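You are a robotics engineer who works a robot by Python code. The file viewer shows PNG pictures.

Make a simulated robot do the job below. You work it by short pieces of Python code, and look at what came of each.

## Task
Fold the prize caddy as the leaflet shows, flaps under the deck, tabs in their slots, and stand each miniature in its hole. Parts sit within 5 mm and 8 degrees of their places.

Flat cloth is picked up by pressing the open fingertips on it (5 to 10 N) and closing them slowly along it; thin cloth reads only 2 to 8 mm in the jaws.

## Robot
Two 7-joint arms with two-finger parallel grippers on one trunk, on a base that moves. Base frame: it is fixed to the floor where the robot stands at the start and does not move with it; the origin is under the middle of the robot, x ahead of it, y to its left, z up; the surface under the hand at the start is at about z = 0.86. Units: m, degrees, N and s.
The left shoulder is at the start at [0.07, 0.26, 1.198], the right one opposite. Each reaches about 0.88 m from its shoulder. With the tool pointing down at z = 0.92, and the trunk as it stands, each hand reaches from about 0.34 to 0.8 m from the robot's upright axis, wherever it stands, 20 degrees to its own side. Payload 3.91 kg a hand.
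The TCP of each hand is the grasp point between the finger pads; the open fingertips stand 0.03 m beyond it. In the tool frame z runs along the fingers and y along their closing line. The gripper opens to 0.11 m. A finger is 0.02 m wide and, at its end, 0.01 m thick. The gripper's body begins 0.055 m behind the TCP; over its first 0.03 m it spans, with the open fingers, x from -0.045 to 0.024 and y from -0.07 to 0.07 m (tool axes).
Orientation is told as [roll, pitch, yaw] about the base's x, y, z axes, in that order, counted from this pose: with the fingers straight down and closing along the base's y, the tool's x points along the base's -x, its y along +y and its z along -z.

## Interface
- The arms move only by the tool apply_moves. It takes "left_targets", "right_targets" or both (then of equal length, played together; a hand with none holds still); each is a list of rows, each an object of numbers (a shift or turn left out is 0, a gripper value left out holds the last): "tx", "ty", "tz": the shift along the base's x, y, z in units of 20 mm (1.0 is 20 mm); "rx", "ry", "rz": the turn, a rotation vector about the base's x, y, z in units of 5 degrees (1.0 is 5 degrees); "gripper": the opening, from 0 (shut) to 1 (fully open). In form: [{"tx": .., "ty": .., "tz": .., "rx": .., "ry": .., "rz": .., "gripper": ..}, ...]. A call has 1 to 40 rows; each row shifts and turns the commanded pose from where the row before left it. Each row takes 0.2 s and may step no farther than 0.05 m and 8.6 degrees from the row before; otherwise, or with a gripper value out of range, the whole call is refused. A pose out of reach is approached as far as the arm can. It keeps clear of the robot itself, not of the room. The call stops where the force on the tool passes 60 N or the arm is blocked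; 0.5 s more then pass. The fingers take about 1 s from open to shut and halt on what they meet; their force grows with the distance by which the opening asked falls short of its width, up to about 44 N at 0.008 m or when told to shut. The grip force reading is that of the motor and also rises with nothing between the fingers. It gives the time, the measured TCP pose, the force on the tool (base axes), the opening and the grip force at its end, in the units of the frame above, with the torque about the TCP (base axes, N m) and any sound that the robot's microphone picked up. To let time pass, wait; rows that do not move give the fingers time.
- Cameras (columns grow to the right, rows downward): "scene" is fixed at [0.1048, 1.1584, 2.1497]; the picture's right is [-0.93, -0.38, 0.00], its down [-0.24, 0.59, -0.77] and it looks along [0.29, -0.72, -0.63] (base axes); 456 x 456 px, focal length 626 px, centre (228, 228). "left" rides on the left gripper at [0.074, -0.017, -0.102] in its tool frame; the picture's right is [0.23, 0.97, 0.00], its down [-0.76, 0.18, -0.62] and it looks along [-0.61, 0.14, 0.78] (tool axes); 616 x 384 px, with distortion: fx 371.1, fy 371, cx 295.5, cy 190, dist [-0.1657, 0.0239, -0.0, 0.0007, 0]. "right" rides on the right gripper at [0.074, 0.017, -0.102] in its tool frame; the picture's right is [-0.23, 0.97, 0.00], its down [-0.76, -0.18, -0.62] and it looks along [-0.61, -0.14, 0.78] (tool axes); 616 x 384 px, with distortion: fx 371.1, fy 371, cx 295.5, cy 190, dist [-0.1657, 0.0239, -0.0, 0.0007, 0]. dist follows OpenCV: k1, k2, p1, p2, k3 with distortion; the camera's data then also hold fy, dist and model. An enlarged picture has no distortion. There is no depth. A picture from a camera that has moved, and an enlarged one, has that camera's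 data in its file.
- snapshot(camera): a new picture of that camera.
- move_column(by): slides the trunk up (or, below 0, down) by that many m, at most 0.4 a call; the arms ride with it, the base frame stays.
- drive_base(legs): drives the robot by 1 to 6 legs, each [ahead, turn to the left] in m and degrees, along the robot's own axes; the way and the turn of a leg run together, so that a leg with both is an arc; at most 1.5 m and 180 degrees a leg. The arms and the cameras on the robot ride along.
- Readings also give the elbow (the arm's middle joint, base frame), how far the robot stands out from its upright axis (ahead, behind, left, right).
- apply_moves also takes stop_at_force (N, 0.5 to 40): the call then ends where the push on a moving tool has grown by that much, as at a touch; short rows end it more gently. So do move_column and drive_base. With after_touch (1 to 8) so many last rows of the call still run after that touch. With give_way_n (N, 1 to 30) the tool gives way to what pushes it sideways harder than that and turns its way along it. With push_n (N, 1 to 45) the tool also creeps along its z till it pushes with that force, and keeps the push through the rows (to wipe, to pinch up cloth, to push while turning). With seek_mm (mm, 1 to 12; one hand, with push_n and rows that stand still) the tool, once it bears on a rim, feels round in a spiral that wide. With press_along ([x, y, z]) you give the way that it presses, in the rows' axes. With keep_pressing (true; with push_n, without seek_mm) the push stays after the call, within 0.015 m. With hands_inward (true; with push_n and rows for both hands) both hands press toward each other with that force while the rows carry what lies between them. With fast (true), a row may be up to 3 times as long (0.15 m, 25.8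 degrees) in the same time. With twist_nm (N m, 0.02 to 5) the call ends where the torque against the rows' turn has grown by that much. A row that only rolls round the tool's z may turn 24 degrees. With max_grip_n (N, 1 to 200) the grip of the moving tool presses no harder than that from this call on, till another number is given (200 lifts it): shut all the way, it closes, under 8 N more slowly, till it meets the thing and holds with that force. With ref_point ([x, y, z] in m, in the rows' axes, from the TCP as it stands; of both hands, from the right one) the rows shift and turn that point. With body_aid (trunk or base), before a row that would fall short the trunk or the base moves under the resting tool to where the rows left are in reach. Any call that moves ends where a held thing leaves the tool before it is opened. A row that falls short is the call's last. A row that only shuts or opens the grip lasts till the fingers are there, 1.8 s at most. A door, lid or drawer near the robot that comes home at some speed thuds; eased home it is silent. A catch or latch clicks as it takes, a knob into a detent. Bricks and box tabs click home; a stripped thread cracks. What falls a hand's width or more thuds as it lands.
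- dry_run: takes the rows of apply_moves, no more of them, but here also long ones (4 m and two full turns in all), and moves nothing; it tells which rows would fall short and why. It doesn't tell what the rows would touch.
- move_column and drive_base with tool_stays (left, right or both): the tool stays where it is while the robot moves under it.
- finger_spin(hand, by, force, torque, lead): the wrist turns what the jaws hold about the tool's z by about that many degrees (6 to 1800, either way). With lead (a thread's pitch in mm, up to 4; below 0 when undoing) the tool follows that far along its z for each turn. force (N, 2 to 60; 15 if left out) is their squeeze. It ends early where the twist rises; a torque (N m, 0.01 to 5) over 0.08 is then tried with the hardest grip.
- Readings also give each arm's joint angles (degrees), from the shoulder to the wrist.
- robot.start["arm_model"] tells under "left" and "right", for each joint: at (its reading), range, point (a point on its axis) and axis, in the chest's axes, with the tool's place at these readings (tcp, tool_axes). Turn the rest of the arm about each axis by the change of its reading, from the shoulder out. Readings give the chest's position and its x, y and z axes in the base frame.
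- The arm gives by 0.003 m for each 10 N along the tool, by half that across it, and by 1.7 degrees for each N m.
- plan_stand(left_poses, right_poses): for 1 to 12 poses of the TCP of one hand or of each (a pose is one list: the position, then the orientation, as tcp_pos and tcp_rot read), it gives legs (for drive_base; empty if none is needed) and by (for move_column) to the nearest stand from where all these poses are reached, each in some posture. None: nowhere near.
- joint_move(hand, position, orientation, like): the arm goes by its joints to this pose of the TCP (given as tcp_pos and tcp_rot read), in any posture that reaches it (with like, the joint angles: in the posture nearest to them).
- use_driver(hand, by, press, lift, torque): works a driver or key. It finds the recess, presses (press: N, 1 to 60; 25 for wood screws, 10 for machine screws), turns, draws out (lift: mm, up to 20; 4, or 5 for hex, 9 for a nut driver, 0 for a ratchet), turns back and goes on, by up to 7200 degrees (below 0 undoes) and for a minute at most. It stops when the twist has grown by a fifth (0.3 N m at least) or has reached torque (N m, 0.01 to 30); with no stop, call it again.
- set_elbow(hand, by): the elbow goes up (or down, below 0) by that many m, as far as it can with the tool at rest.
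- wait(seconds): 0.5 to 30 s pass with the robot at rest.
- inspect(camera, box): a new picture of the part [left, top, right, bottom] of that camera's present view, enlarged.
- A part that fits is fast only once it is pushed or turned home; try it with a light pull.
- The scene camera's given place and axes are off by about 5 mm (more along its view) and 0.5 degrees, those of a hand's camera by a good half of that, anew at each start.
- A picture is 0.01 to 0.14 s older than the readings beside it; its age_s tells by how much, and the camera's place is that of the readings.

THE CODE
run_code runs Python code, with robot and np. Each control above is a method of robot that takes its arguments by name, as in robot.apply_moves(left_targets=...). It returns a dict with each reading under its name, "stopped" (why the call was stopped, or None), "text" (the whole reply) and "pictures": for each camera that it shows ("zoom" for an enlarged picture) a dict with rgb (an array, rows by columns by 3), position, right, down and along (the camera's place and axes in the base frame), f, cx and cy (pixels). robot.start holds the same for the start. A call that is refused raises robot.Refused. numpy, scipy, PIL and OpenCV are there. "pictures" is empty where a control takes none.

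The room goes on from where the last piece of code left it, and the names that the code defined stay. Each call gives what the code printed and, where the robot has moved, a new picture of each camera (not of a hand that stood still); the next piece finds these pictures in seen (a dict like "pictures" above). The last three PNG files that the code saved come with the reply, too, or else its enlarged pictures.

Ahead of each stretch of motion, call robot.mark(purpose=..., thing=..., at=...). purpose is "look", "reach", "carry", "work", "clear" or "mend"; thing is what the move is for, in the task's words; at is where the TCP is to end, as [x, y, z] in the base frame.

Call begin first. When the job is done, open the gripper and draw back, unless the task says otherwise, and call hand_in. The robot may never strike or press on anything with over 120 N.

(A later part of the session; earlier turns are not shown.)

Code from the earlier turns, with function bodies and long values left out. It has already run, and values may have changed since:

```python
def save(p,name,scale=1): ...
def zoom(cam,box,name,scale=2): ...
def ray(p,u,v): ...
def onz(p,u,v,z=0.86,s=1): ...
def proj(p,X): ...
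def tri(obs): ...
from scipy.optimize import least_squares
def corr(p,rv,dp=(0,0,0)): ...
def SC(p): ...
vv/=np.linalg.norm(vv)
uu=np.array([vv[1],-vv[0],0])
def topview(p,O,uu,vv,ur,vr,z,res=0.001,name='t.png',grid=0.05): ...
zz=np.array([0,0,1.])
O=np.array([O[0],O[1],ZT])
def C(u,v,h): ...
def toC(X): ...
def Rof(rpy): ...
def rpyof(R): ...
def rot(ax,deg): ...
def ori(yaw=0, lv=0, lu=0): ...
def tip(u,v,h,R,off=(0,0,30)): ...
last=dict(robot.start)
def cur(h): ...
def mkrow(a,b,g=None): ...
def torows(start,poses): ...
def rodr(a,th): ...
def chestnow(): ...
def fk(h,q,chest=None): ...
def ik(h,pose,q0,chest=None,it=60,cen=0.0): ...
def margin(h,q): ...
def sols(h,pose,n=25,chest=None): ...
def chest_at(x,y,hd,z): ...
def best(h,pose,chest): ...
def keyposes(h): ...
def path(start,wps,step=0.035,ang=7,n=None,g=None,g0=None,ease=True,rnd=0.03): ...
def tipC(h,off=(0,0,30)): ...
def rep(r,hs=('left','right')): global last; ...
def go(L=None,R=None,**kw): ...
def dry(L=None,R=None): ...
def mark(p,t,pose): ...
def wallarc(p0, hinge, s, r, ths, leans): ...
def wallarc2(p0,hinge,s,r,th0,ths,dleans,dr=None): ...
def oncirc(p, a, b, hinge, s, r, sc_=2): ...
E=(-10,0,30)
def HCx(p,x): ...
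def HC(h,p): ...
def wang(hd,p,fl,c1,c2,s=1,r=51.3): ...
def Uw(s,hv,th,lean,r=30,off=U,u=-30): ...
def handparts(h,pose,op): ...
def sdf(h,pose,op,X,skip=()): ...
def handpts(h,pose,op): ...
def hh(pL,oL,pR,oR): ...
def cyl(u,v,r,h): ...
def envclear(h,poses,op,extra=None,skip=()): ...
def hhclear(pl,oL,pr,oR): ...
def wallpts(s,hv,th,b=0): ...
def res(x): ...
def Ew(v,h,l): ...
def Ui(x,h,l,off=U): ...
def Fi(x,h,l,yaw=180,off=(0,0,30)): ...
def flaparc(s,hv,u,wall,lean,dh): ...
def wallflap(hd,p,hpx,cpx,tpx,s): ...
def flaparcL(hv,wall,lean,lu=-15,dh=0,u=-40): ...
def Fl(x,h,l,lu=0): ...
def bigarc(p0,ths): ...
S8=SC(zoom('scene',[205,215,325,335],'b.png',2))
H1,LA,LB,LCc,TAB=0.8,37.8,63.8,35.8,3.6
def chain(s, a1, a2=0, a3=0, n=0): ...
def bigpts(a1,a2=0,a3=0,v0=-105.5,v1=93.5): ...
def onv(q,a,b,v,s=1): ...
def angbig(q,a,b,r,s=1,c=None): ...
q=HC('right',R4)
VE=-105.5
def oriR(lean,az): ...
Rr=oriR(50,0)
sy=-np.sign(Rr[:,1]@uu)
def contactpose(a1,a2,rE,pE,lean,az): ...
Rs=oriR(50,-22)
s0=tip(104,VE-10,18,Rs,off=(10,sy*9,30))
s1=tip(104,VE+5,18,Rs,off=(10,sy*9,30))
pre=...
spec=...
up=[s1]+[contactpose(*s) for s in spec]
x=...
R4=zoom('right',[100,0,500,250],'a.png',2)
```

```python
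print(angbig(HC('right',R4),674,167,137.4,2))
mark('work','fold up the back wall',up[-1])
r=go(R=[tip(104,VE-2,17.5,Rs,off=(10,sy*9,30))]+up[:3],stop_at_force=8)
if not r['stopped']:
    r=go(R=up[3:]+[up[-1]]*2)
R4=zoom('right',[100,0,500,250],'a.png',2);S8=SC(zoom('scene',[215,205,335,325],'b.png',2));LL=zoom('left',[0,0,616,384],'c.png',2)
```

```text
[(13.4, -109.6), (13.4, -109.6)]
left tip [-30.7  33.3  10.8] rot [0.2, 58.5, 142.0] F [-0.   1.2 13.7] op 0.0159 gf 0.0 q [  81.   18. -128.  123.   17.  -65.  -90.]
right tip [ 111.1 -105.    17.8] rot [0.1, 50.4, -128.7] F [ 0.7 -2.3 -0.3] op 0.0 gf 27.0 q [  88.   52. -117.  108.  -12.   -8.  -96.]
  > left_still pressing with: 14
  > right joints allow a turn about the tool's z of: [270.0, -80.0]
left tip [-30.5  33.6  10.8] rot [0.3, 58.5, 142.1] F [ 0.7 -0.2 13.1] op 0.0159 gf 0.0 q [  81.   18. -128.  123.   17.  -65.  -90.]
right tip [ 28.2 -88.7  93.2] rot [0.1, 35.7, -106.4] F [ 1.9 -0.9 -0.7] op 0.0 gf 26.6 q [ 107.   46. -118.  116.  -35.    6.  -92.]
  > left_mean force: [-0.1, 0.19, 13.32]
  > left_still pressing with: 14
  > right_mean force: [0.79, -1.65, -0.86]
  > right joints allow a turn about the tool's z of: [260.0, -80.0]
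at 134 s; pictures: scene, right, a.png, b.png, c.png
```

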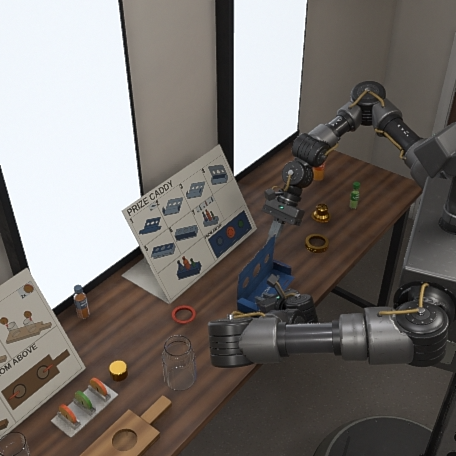

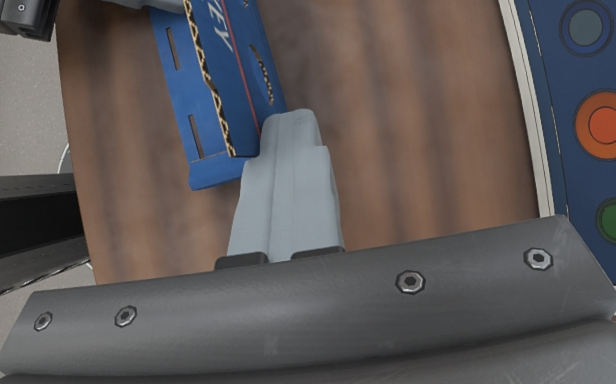

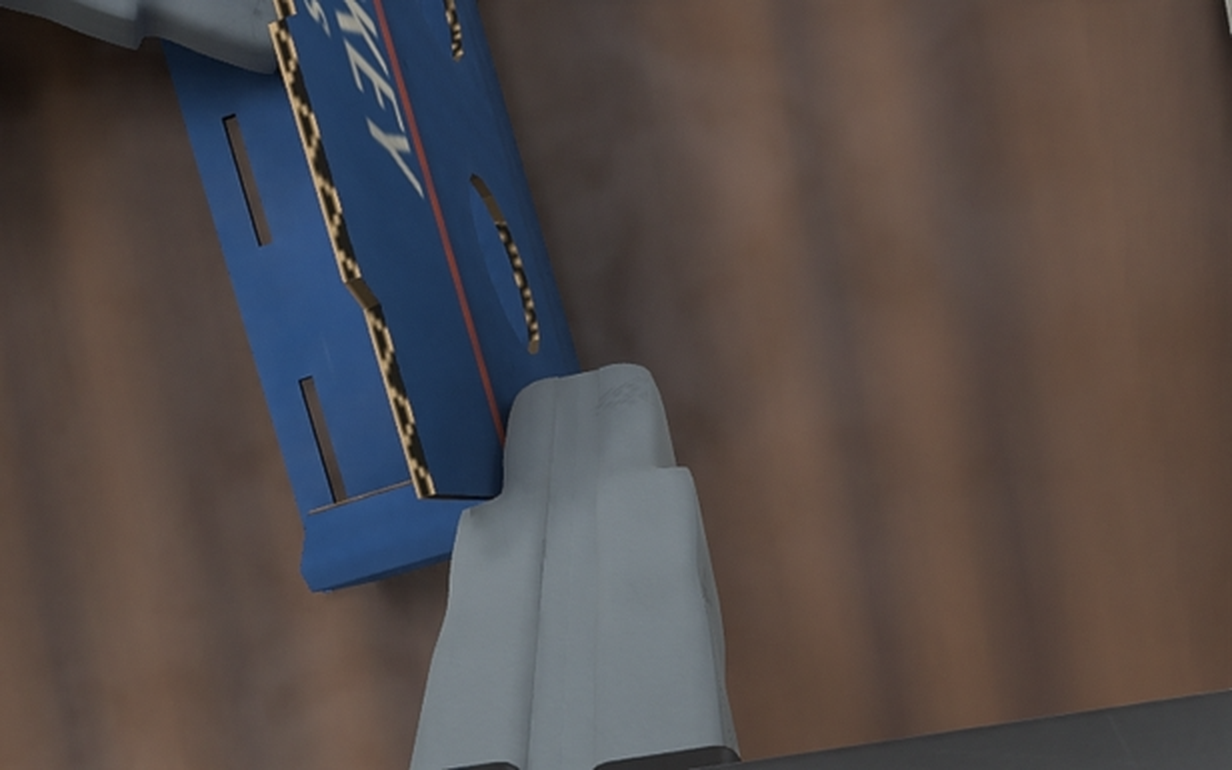

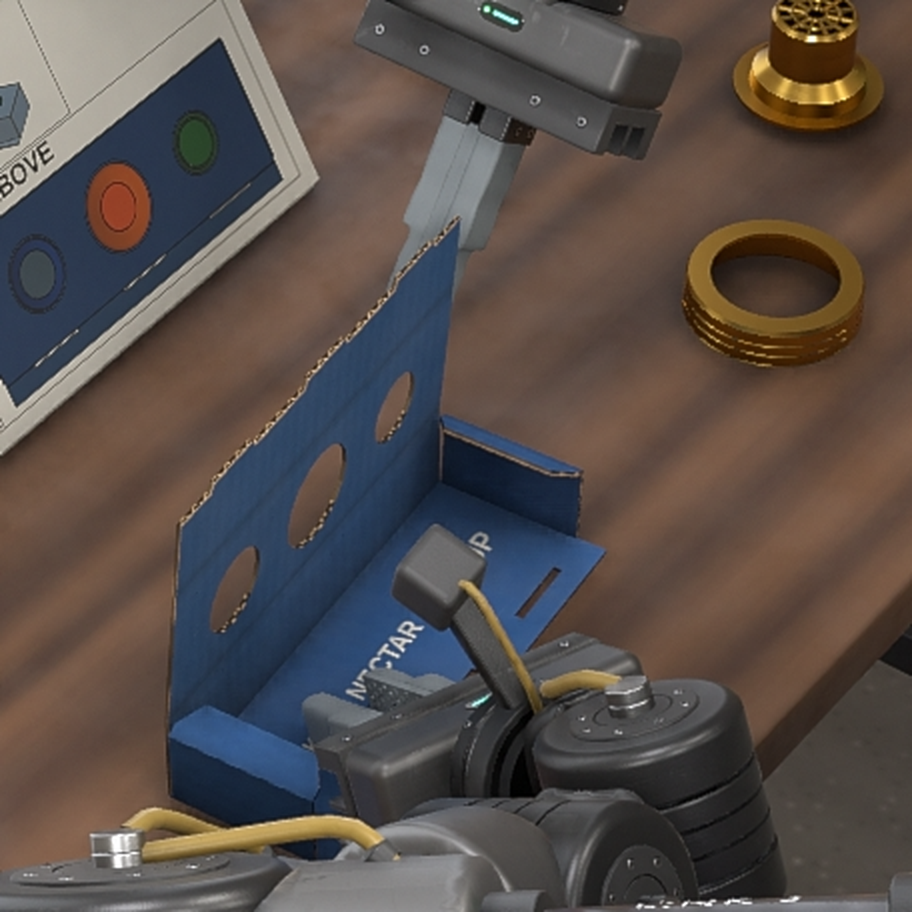

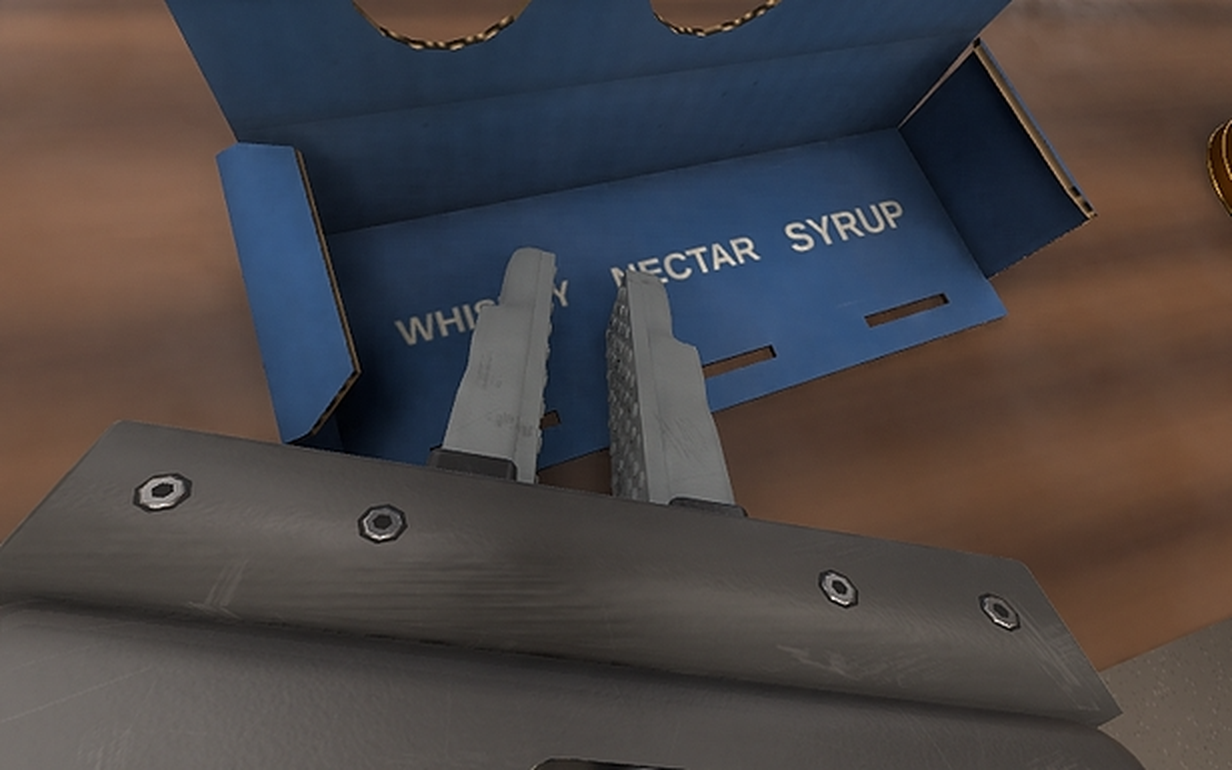

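```python
VE=-108.5
for a2 in(40,50,55,60,65,70): print(a2,round(sdf('left',cur('left'),16,bigpts(90,a2))[0].min()))
spec=[(88,0,85,10,35,0),(90,4,85,10,33,0),(90,12,85,10,31,0),(90,20,86,10,29,0),(90,28,86,10,27,0),(90,36,87,10,25,0),(90,43,87,10,23,0)]
dk=[contactpose(*s) for s in spec]
for x in dk: print(np.round(toC(x[0]+x[1]@np.array([-10,sy*9,30])/1000),1))
mark('work','fold the deck over the flaps',dk[-1])
r=go(R=dk+[dk[-1]]*2,stop_at_force=10)
R4=zoom('right',[100,0,500,250],'a.png',2);S8=SC(zoom('scene',[215,215,335,335],'b.png',2));LL=zoom('left',[0,0,616,384],'c.png',2)
```

```text
40 20
50 18
55 11
60 5
65 -4
70 -13
[ 12.6 -98.5  86.2]
[  3.2 -98.5  86.9]
[ -6.3 -98.5  86.1]
[-13.8 -98.5  85.4]
[-20.2 -98.5  82.8]
[-26.7 -98.5  80.2]
[-31.5 -98.5  76.6]
left tip [-30.5  33.6  10.8] rot [0.2, 58.5, 142.0] F [-0.9  0.5 14.2] op 0.0159 gf 0.0 q [  81.   18. -128.  123.   17.  -65.  -90.]
right tip [-22.2 -89.3  80.3] rot [-0.1, 22.7, -106.3] F [ 1.5 -1.3  0.8] op 0.0 gf 26.7 q [ 112.   36. -120.  124.  -44.    1.  -78.]
  > left_mean force: [-0.19, 0.25, 13.94]
  > left_still pressing with: 14
  > right_mean force: [1.45, -2.99, 1.53]
  > right joints allow a turn about the tool's z of: [250.0, -90.0]
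at 137 s; pictures: scene, right, a.png, b.png, c.png
```

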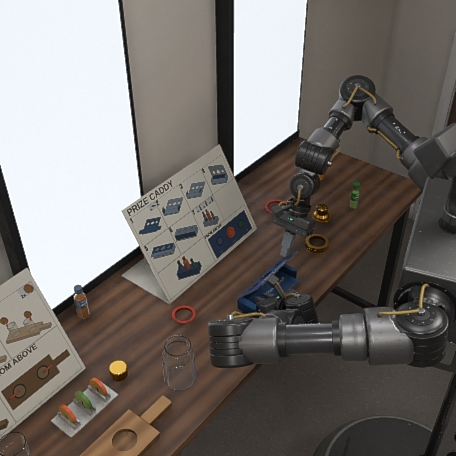

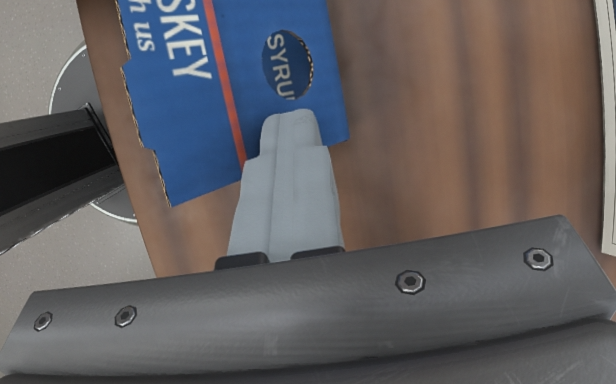

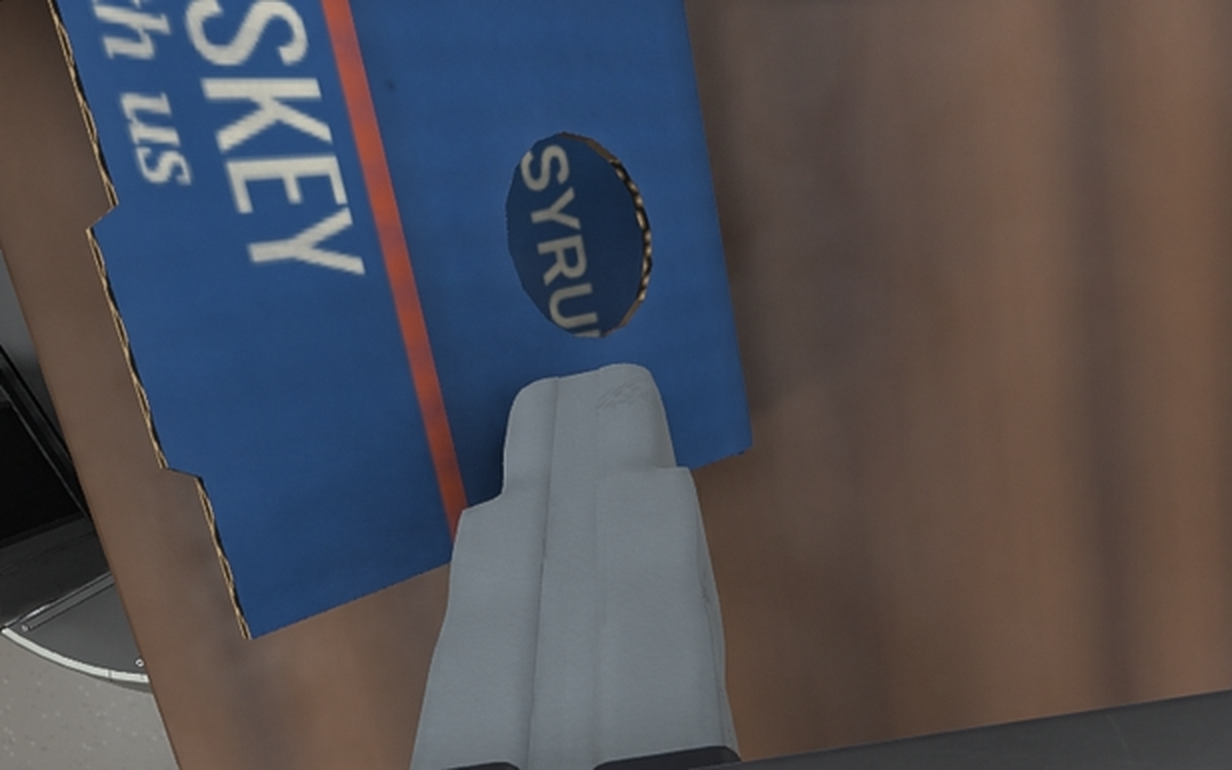

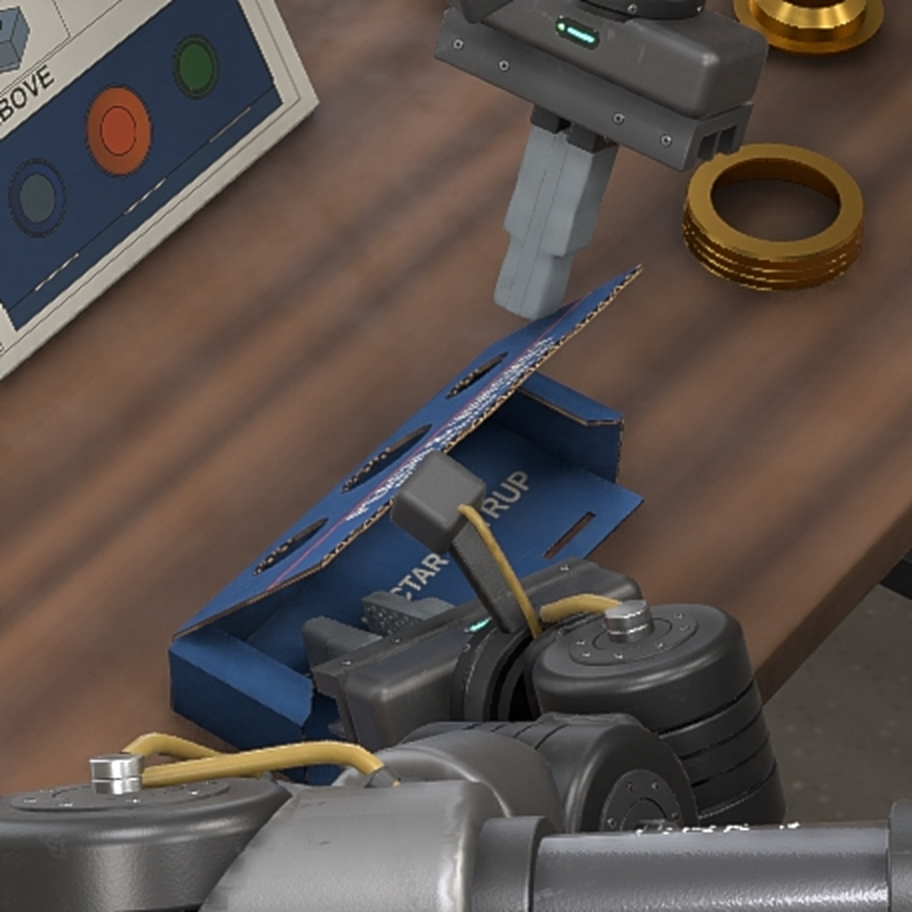

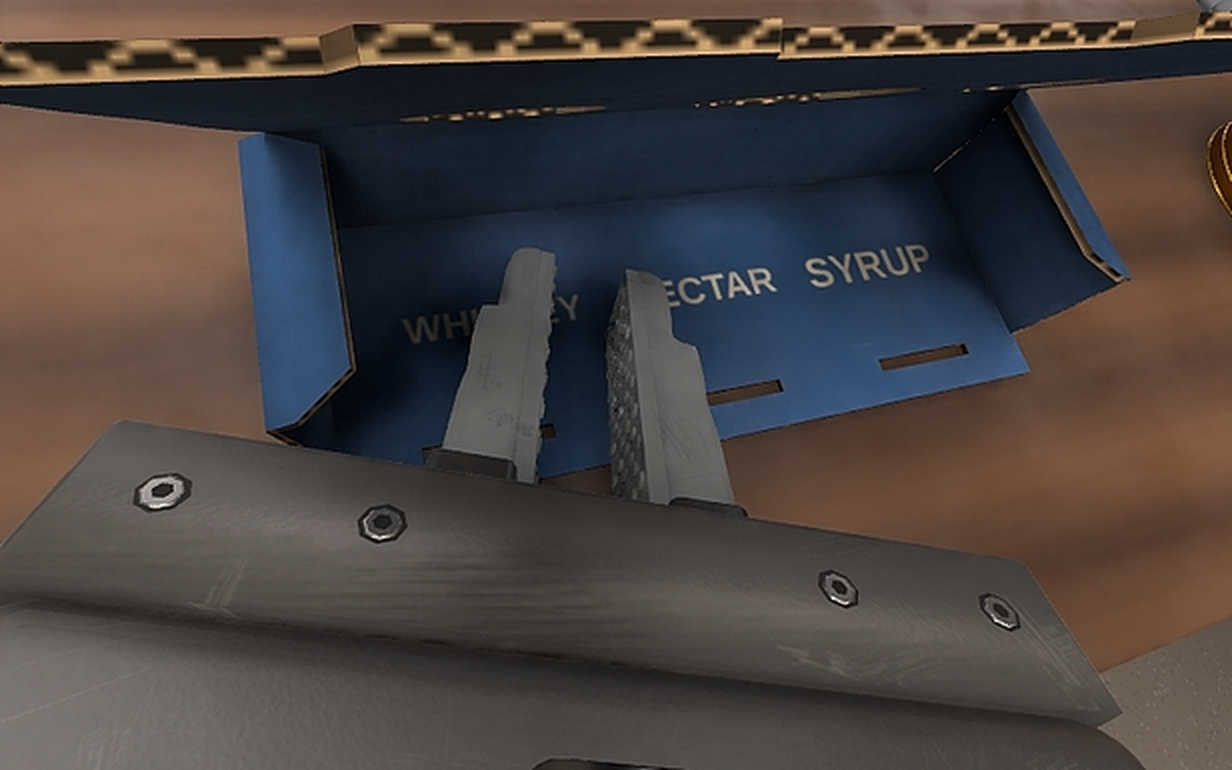

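```python
O0,uu0,vv0=O.copy(),uu.copy(),vv.copy()
WH=99.6
def mp(k,a):
    # model points in the caddy's own frame (mm); a: dict of angles
    if k[0]=='b': return np.array([k[1],k[2],1.6])
    if k[0]=='p': u,h=chain(k[1],a['a1'],a['a2'],a['a3'],k[3] if len(k)>3 else 0);return np.array([u,k[2],h])
    if k[0]=='w':
        _,s,u,r,n=k;w=np.radians(a['wL' if s>0 else 'wR']);f=w+np.radians(a['fL' if s>0 else 'fR']);A=f if r>36.5 else w
        r1=min(r,36.5);r2=r-r1
        return np.array([u,s*(WH+r1*np.cos(w)+r2*np.cos(f)+n*np.sin(A)),1.6+r1*np.sin(w)+r2*np.sin(f)-n*np.cos(A)])
def toW(m,x): return O0+(rot(zz,x[2])@(m[0]*uu0+m[1]*vv0)+x[0]*uu0+x[1]*vv0+m[2]*zz)/1000
def fit(obs,a0,free,x0=(0,-5,0),sig=4):
    def f(x):
        a={**a0,**dict(zip(free,x[3:]))};r=[]
        for i,(q,ob) in enumerate(obs):
            dp=x[3+len(free)+3*i:][:3];r+=list(dp/[sig,sig,1.2]*0.5)
            for k,px in ob:
                o,d=ray(q,px[0]/2,px[1]/2);r+=list(np.cross(toW(mp(k,a),x)+(dp[0]*uu0+dp[1]*vv0+dp[2]*zz)/1000-o,d)*1000)
        return np.array(r)
    s=least_squares(f,np.r_[x0,[a0[k] for k in free],np.zeros(3*len(obs))]);x=s.x
    print('pose',np.round(x[:3],1),{k:round(float(v),1) for k,v in zip(free,x[3:])},'offs',np.round(x[3+len(free):].reshape(-1,3),1).tolist(),'maxres',round(np.abs(s.fun).max(),2))
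    return x
A0=dict(a1=90,a2=35,a3=0,wL=86,wR=90,fL=62,fR=62)
x=fit([(HC('left',LL),[(('b',-73,-WH),(1029,371)),(('b',-60.4,-WH),(1011,334)),(('b',0,-WH),(934,171)),(('b',-63.8,-49),(883,369)),(('b',-63.8,-80.3),(969,354)),(('b',-63.8,-15.7),(782,390)),(('b',-63.8,49),(555,436))]),
 (HC('right',R4),[(('p',137.4,-99.2,1.6),(251,639)),(('p',37.9,-99.2,1.6),(749,448)),(('p',70.4,-59,1.6),(578,234)),(('p',137.4,-80,1.6),(201,477)),(('p',137.4,-49.5,1.6),(118,205))]),
 (S8,[(('b',-73,-WH),(644,496)),(('p',137.4,-99.2,0),(641,268)),(('p',137.4,99.2,0),(325,565)),(('b',0,WH+1.6),(171,708)),(('p',37.8,99.2,.8),(174,638))])],A0,['a1','a2'],(0,-5,-6))
```

```text
pose [-0.4 -0.4 -0.4] {'a1': 92.9, 'a2': 36.7} offs [[-0.4, -0.7, -2.8], [-0.2, -1.1, -2.0], [0.5, 1.8, -0.2]] maxres 1.17
at 137 s; pictures: none, as the robot has not moved
```

```python
def setframe(x,dp=(0,0,0)):
    global O,uu,vv
    O=O0+((x[0]+dp[0])*uu0+(x[1]+dp[1])*vv0)/1000;uu=rot(zz,x[2])@uu0;vv=rot(zz,x[2])@vv0
xr=fit([(HC('right',R4),[(('p',137.4,-99.2,1.6),(251,639)),(('p',37.9,-99.2,1.6),(749,448)),(('p',70.4,-59,1.6),(578,234)),(('p',137.4,-80,1.6),(201,477)),(('p',137.4,-49.5,1.6),(118,205))])],{**A0,'a1':92},['a2'],(0,-5,0),sig=.01)
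xl=fit([(HC('left',LL),[(('b',-73,-WH),(1029,371)),(('b',-60.4,-WH),(1011,334)),(('b',0,-WH),(934,171)),(('b',-63.8,-49),(883,369)),(('b',-63.8,-80.3),(969,354)),(('b',-63.8,-15.7),(782,390)),(('b',-63.8,49),(555,436))])],A0,[],(0,-5,0),sig=.01)
setframe(xr)
for off in((-10,sy*9,30),(10,sy*9,30),(-10,0,30)):
    print(tipC('right',off),proj(HC('right',R4),cur('right')[0]+cur('right')[1]@np.array(off)/1000)*2)
print(last['right_torque'],last['right_contact_force'])
zoom('scene',[270,240,310,280],'b.png',2);zoom('left',[480,0,616,140],'c.png',2);
```

```text
pose [-1.4 -1.5 -0.5] {'a2': 36.7} offs [[0.0, 0.0, -1.7]] maxres 0.71
pose [-0.4 -1.4 -0.7] {} offs [[0.0, 0.0, -2.8]] maxres 1.18
[-29.0349 -97.2601  76.4793] [[560.2578 507.7139]]
[-29.1878 -78.8099  84.1975] [[523.8724 389.8105]]
[-20.0353 -97.1794  76.4648] [[618.953  496.5222]]
[-0.07, -0.02, -0.04] [1.1, -1.7, 0.8]
at 137 s; pictures: b.png, c.png
```

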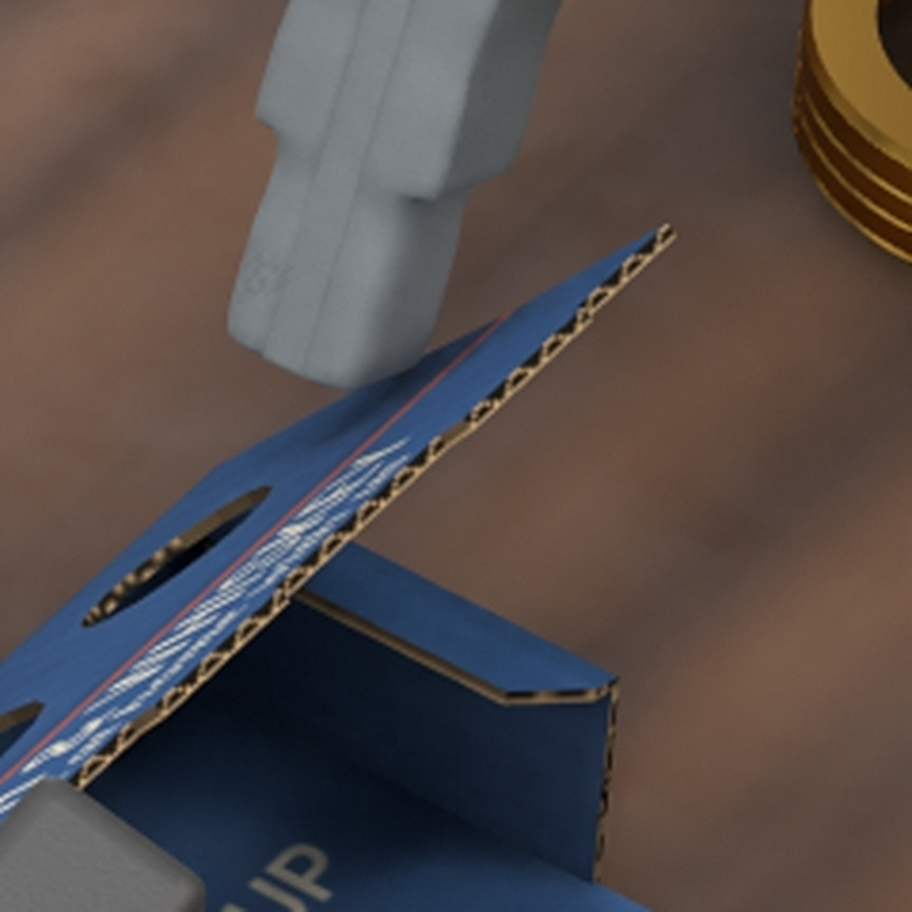

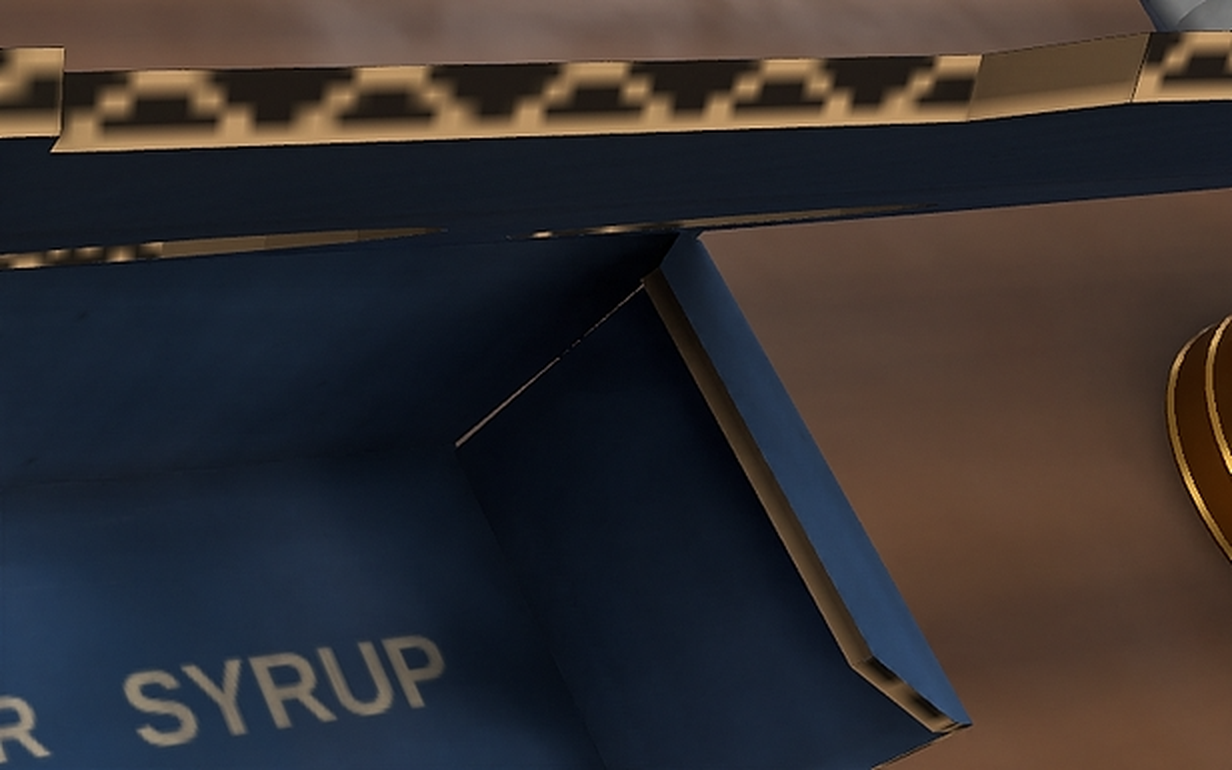

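```python
VE=-99.2
spec=[(90,44,86,4,18,0),(90,46,86,6,12,0),(90,48,86,8,6,0),(89,52,86,10,0,0)]
dk=[contactpose(*s) for s in spec]
for x in dk: print(np.round(toC(x[0]+x[1]@np.array([-10,sy*9,30])/1000),1))
hhclear([cur('left')],16,dk,0)
mark('work','fold the deck over the flaps',dk[-1])
r=go(R=dk+[dk[-1]]*3,stop_at_force=10)
R4=zoom('right',[100,0,500,250],'a.png',2);S8=SC(zoom('scene',[215,215,335,335],'b.png',2));LL=zoom('left',[0,0,616,384],'c.png',2)
```

```text
[-31.4 -95.2  75.3]
[-32.7 -93.2  74.1]
[-33.9 -91.2  72.9]
[-34.9 -89.2  71. ]
hands (84, 'cam', 'cam', 3)
left tip [-29.6  34.8  10.8] rot [0.3, 58.5, 142.0] F [-0.4 -0.4 14.1] op 0.0159 gf 0.0 q [  81.   18. -128.  123.   17.  -65.  -90.]
right tip [-25.6 -79.2  71.2] rot [-0.1, 0.5, -106.5] F [ 0.7 -0.9  2.9] op 0.0 gf 26.7 q [ 115.   16. -122.  115.  -57.   12.  -68.]
  > left_mean force: [0.16, -0.01, 14.15]
  > left_still pressing with: 14
  > right_mean force: [-0.08, -1.4, 2.73]
  > right joints allow a turn about the tool's z of: [240.0, -110.0]
at 139 s; pictures: scene, right, a.png, b.png, c.png
```

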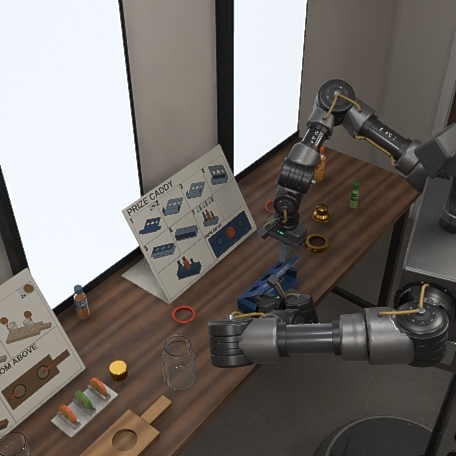

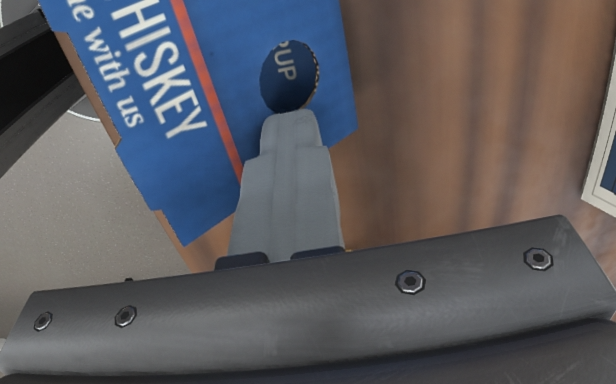

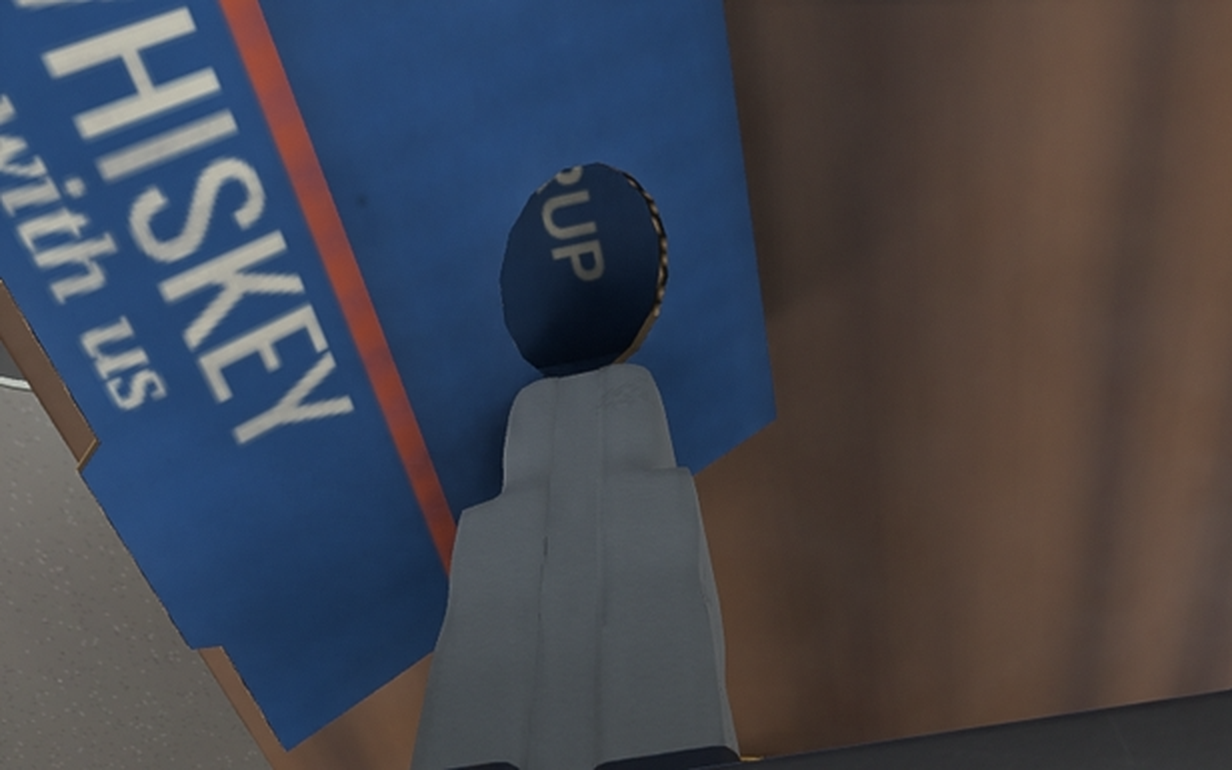

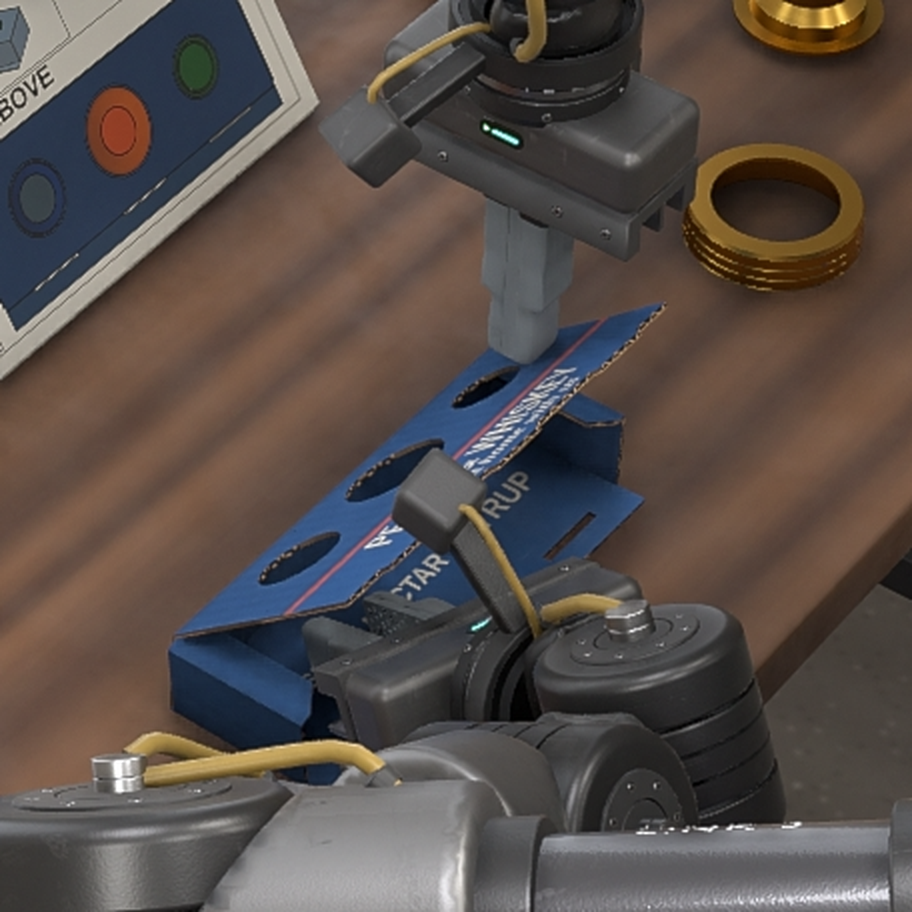

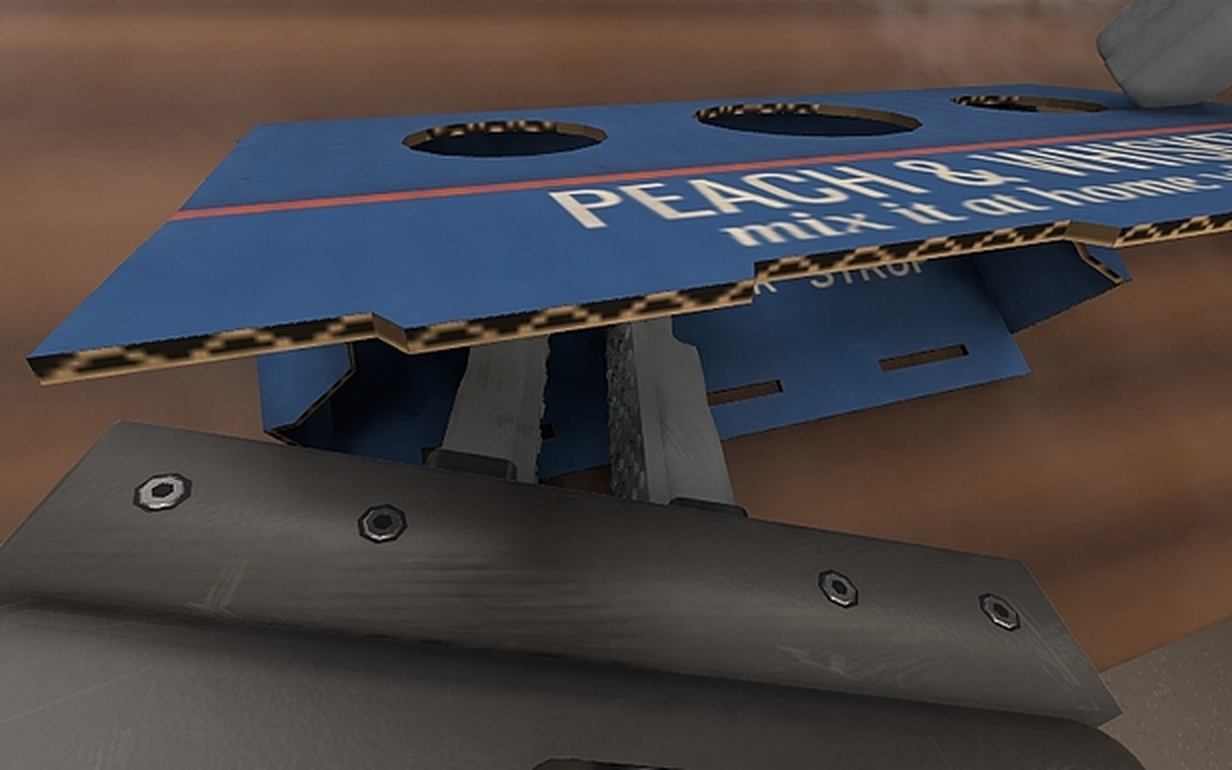

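```python
def oL(lean,az): return rot(zz,az)@ori(180,0,-lean)
e0=tipC('left',E);print(e0)
pl=path(cur('left'),[tip(e0[0]-8,e0[1]+1,12,oL(57,-22),off=E),tip(-66,34,14,oL(53,-22),off=E),tip(-100,20,16,oL(44,-22),off=E),tip(-130,0,24,oL(36,-22),off=E)],step=0.014,rnd=0.006)
envclear('left',pl,16,dict(big=bigpts(92,50,0,-99,99),wall=wallpts(1,99.6,86,62)))
pl2=path(pl[-1],[tip(-132,-25,58,oL(32,-22),off=E),tip(-110,-50,64,oL(32,-22),off=E),tip(-94,-55,58,oL(32,-22),off=E)],step=0.018,rnd=0.012)
pl3=[tip(-92,-55,30,oL(38,-22),off=E),tip(-80,-55,8,oL(48,-22),off=E)]
cage=tip(-40,-80,47,ori(270,0,25),off=(0,sy*20,30))
print([hh(x,0,cage,40) for x in pl2+pl3])
dry(L=pl+pl2+pl3);dry(R=[tip(-38,-80,47,ori(270)),cage])
```

```text
[-34.4637  36.7278   2.2989]
left clear {'big': (9, 'body', 1), 'wall': (19, 'finger', 0), 'table': (21, 'box', 0)}
[(88, 'finger', 'finger'), (84, 'finger', 'finger'), (80, 'finger', 'finger'), (74, 'finger', 'finger'), (63, 'finger', 'finger'), (50, 'finger', 'finger'), (40, 'finger', 'finger'), (35, 'finger', 'finger'), (31, 'finger', 'finger'), (35, 'finger', 'finger')]
dry: every row is in reach
dry: every row is in reach
at 139 s; pictures: scene
```

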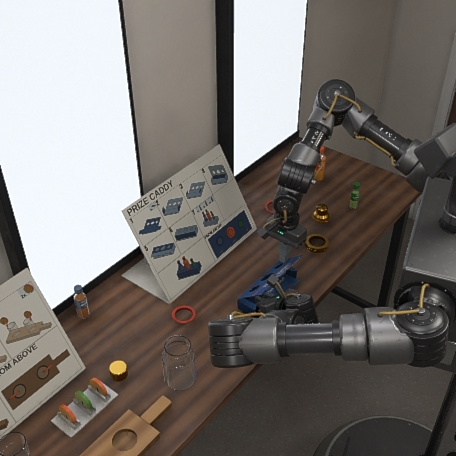

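```python
p,R=cur('left')
plx=[(p+zz*0.004,R),(p+zz*0.009,R)]+[(a[0]+zz*0.006,a[1]) for a in pl[1:]]
mark('clear','base of the caddy',pl[-1]);r=go(L=plx+[plx[-1]]*2);print(tipC('left',E))
R4=zoom('right',[100,0,500,250],'a.png',2);S8=SC(zoom('scene',[215,215,335,335],'b.png',2));LL=zoom('left',[0,0,616,384],'c.png',2)
```

```text
left tip [-124.4   -2.4   27.9] rot [-0.2, 35.4, 140.9] F [ 0.1 -0.2  0.7] op 0.0159 gf 0.0 q [ 105.  -10. -121.  134.  -62.  -46.   11.]
right tip [-24.3 -78.3  69.8] rot [-0.2, 0.5, -106.5] F [ 0.1 -0.6  2.9] op 0.0 gf 27.1 q [ 115.   16. -122.  115.  -57.   12.  -68.]
  > left_mean force: [-0.08, -0.16, 0.09]
  > right_mean force: [0.13, -0.35, 2.45]
  > left joints allow a turn about the tool's z of: [180.0, -160.0]
[-131.9237    0.6828   22.1535]
at 142 s; pictures: scene, left, a.png, b.png, c.png
```

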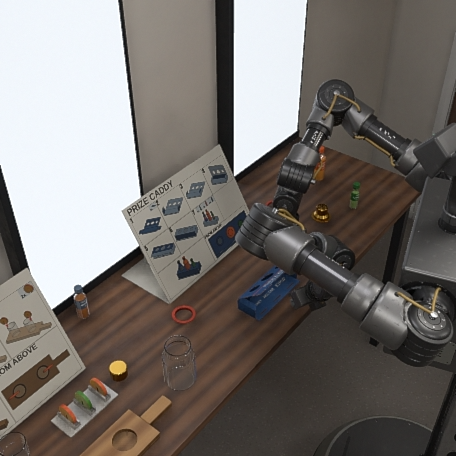

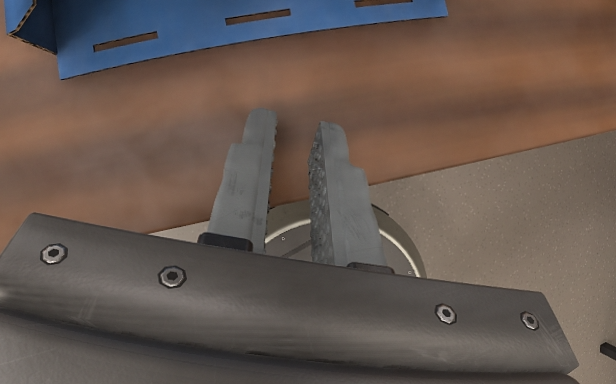

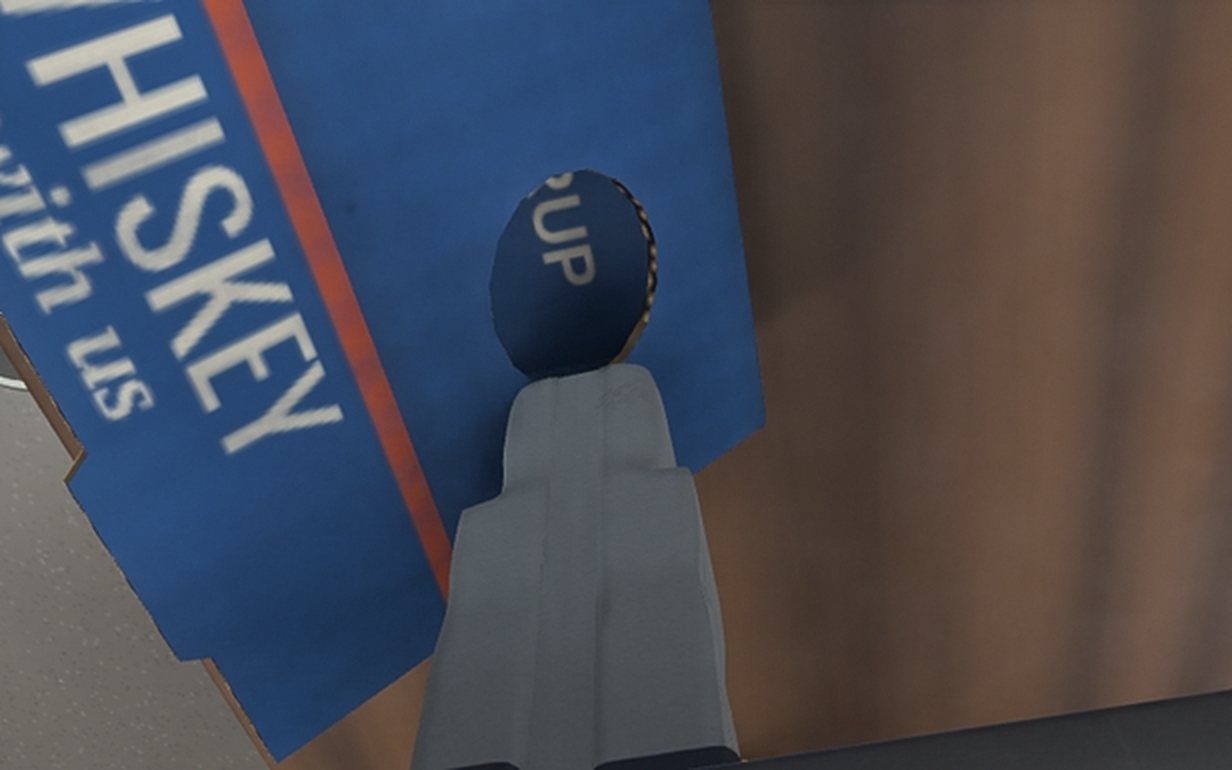

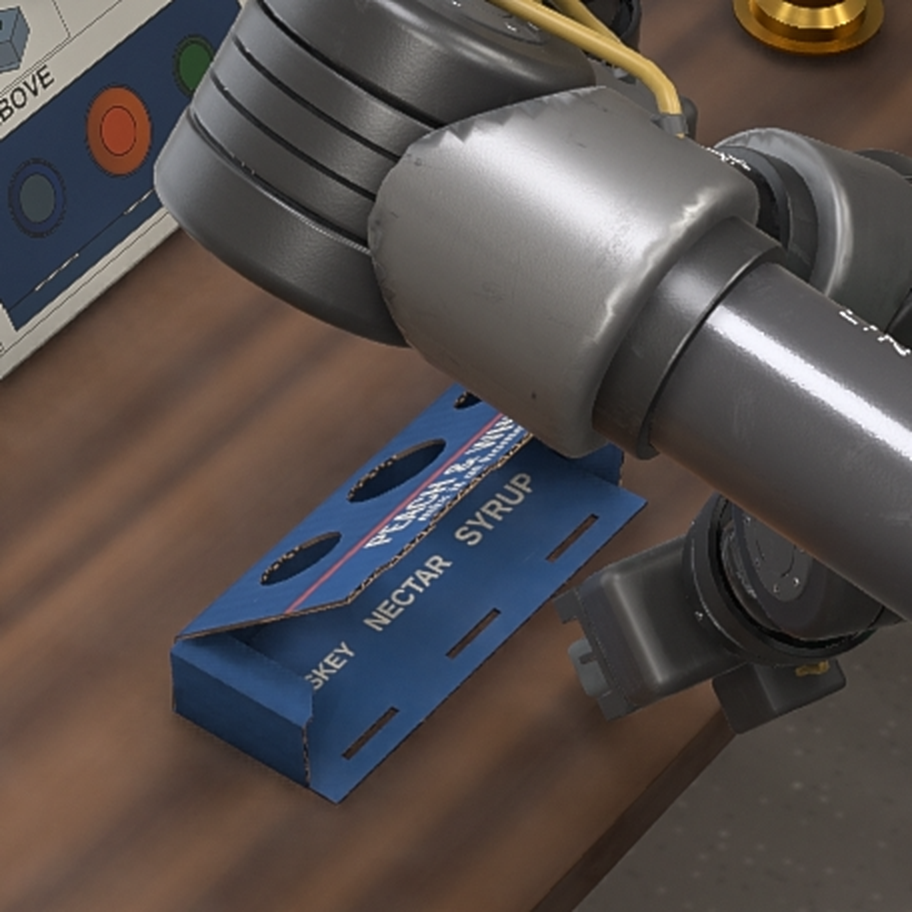

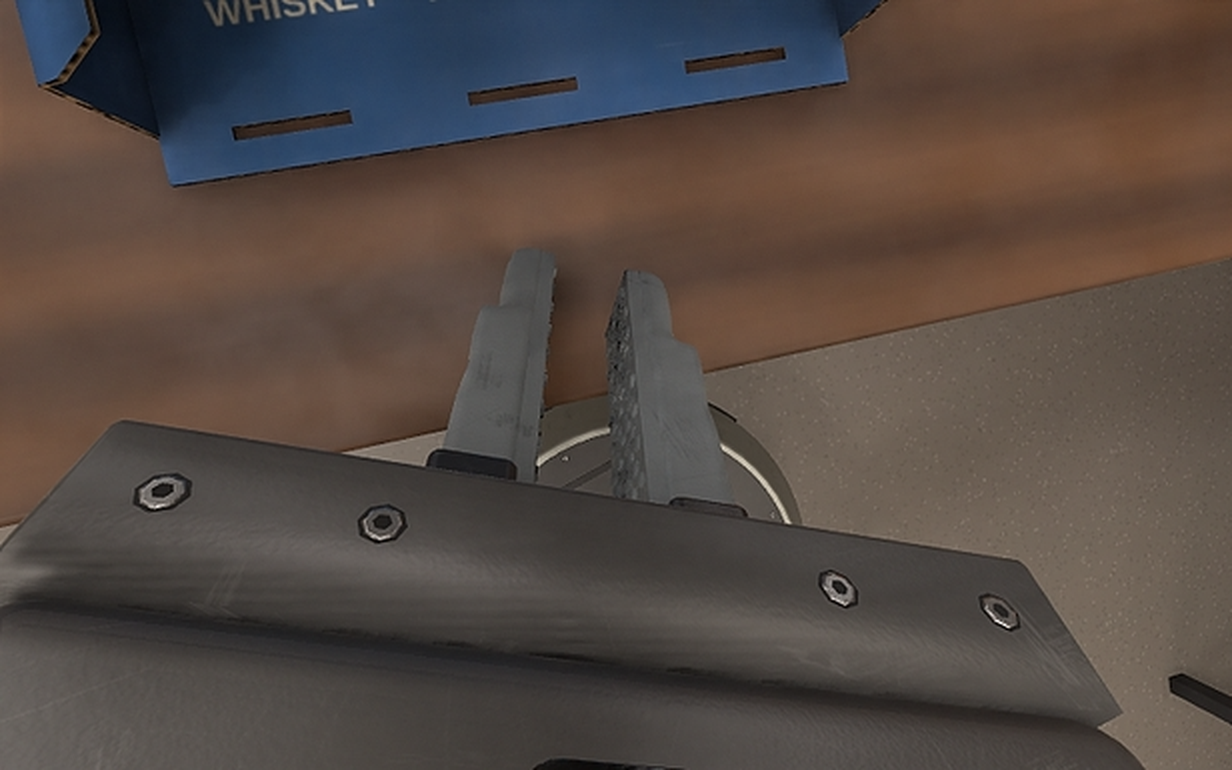

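```python
t0=tipC('right');c2=np.array([-1,39.4]);d=np.array([t0[0],t0[2]])-c2;r0=np.linalg.norm(d);a0=np.degrees(np.arctan2(d[1],d[0]));print(r0,a0)
pr=[]
for f in (0.08,0.2,0.34,0.48,0.62,0.76,0.9,1):
    a=np.radians(a0+(167.5-a0)*f);rr=r0-1.2*f
    pr.append(tip(c2[0]+rr*np.cos(a),t0[1],c2[1]+rr*np.sin(a),ori(270)))
mark('work','fold the deck over the flaps',pr[-1]);r=go(R=pr+[pr[-1]]*3,stop_at_force=12)
R4=zoom('right',[100,0,500,250],'a.png',2);S8=SC(zoom('scene',[225,255,305,335],'b.png',2));LL=zoom('left',[0,0,616,384],'c.png',2)
```

```text
38.30429910478188 127.4693208110478
left tip [-124.3   -2.6   27.9] rot [-0.2, 35.4, 140.9] F [-0.6 -0.5 -0.2] op 0.0159 gf 0.0 q [ 105.  -10. -121.  134.  -62.  -46.   11.]
right tip [-39.8 -77.9  47.8] rot [0.0, 0.1, -106.9] F [-0.2 -0.1  1.6] op 0.0 gf 26.2 q [ 112.   15. -123.  117.  -57.    8.  -65.]
  > left_mean force: [-0.07, 0.29, 0.02]
  > right_mean force: [0.47, -0.19, 2.75]
  > right joints allow a turn about the tool's z of: [240.0, -110.0]
at 144 s; pictures: scene, right, a.png, b.png, c.png
```

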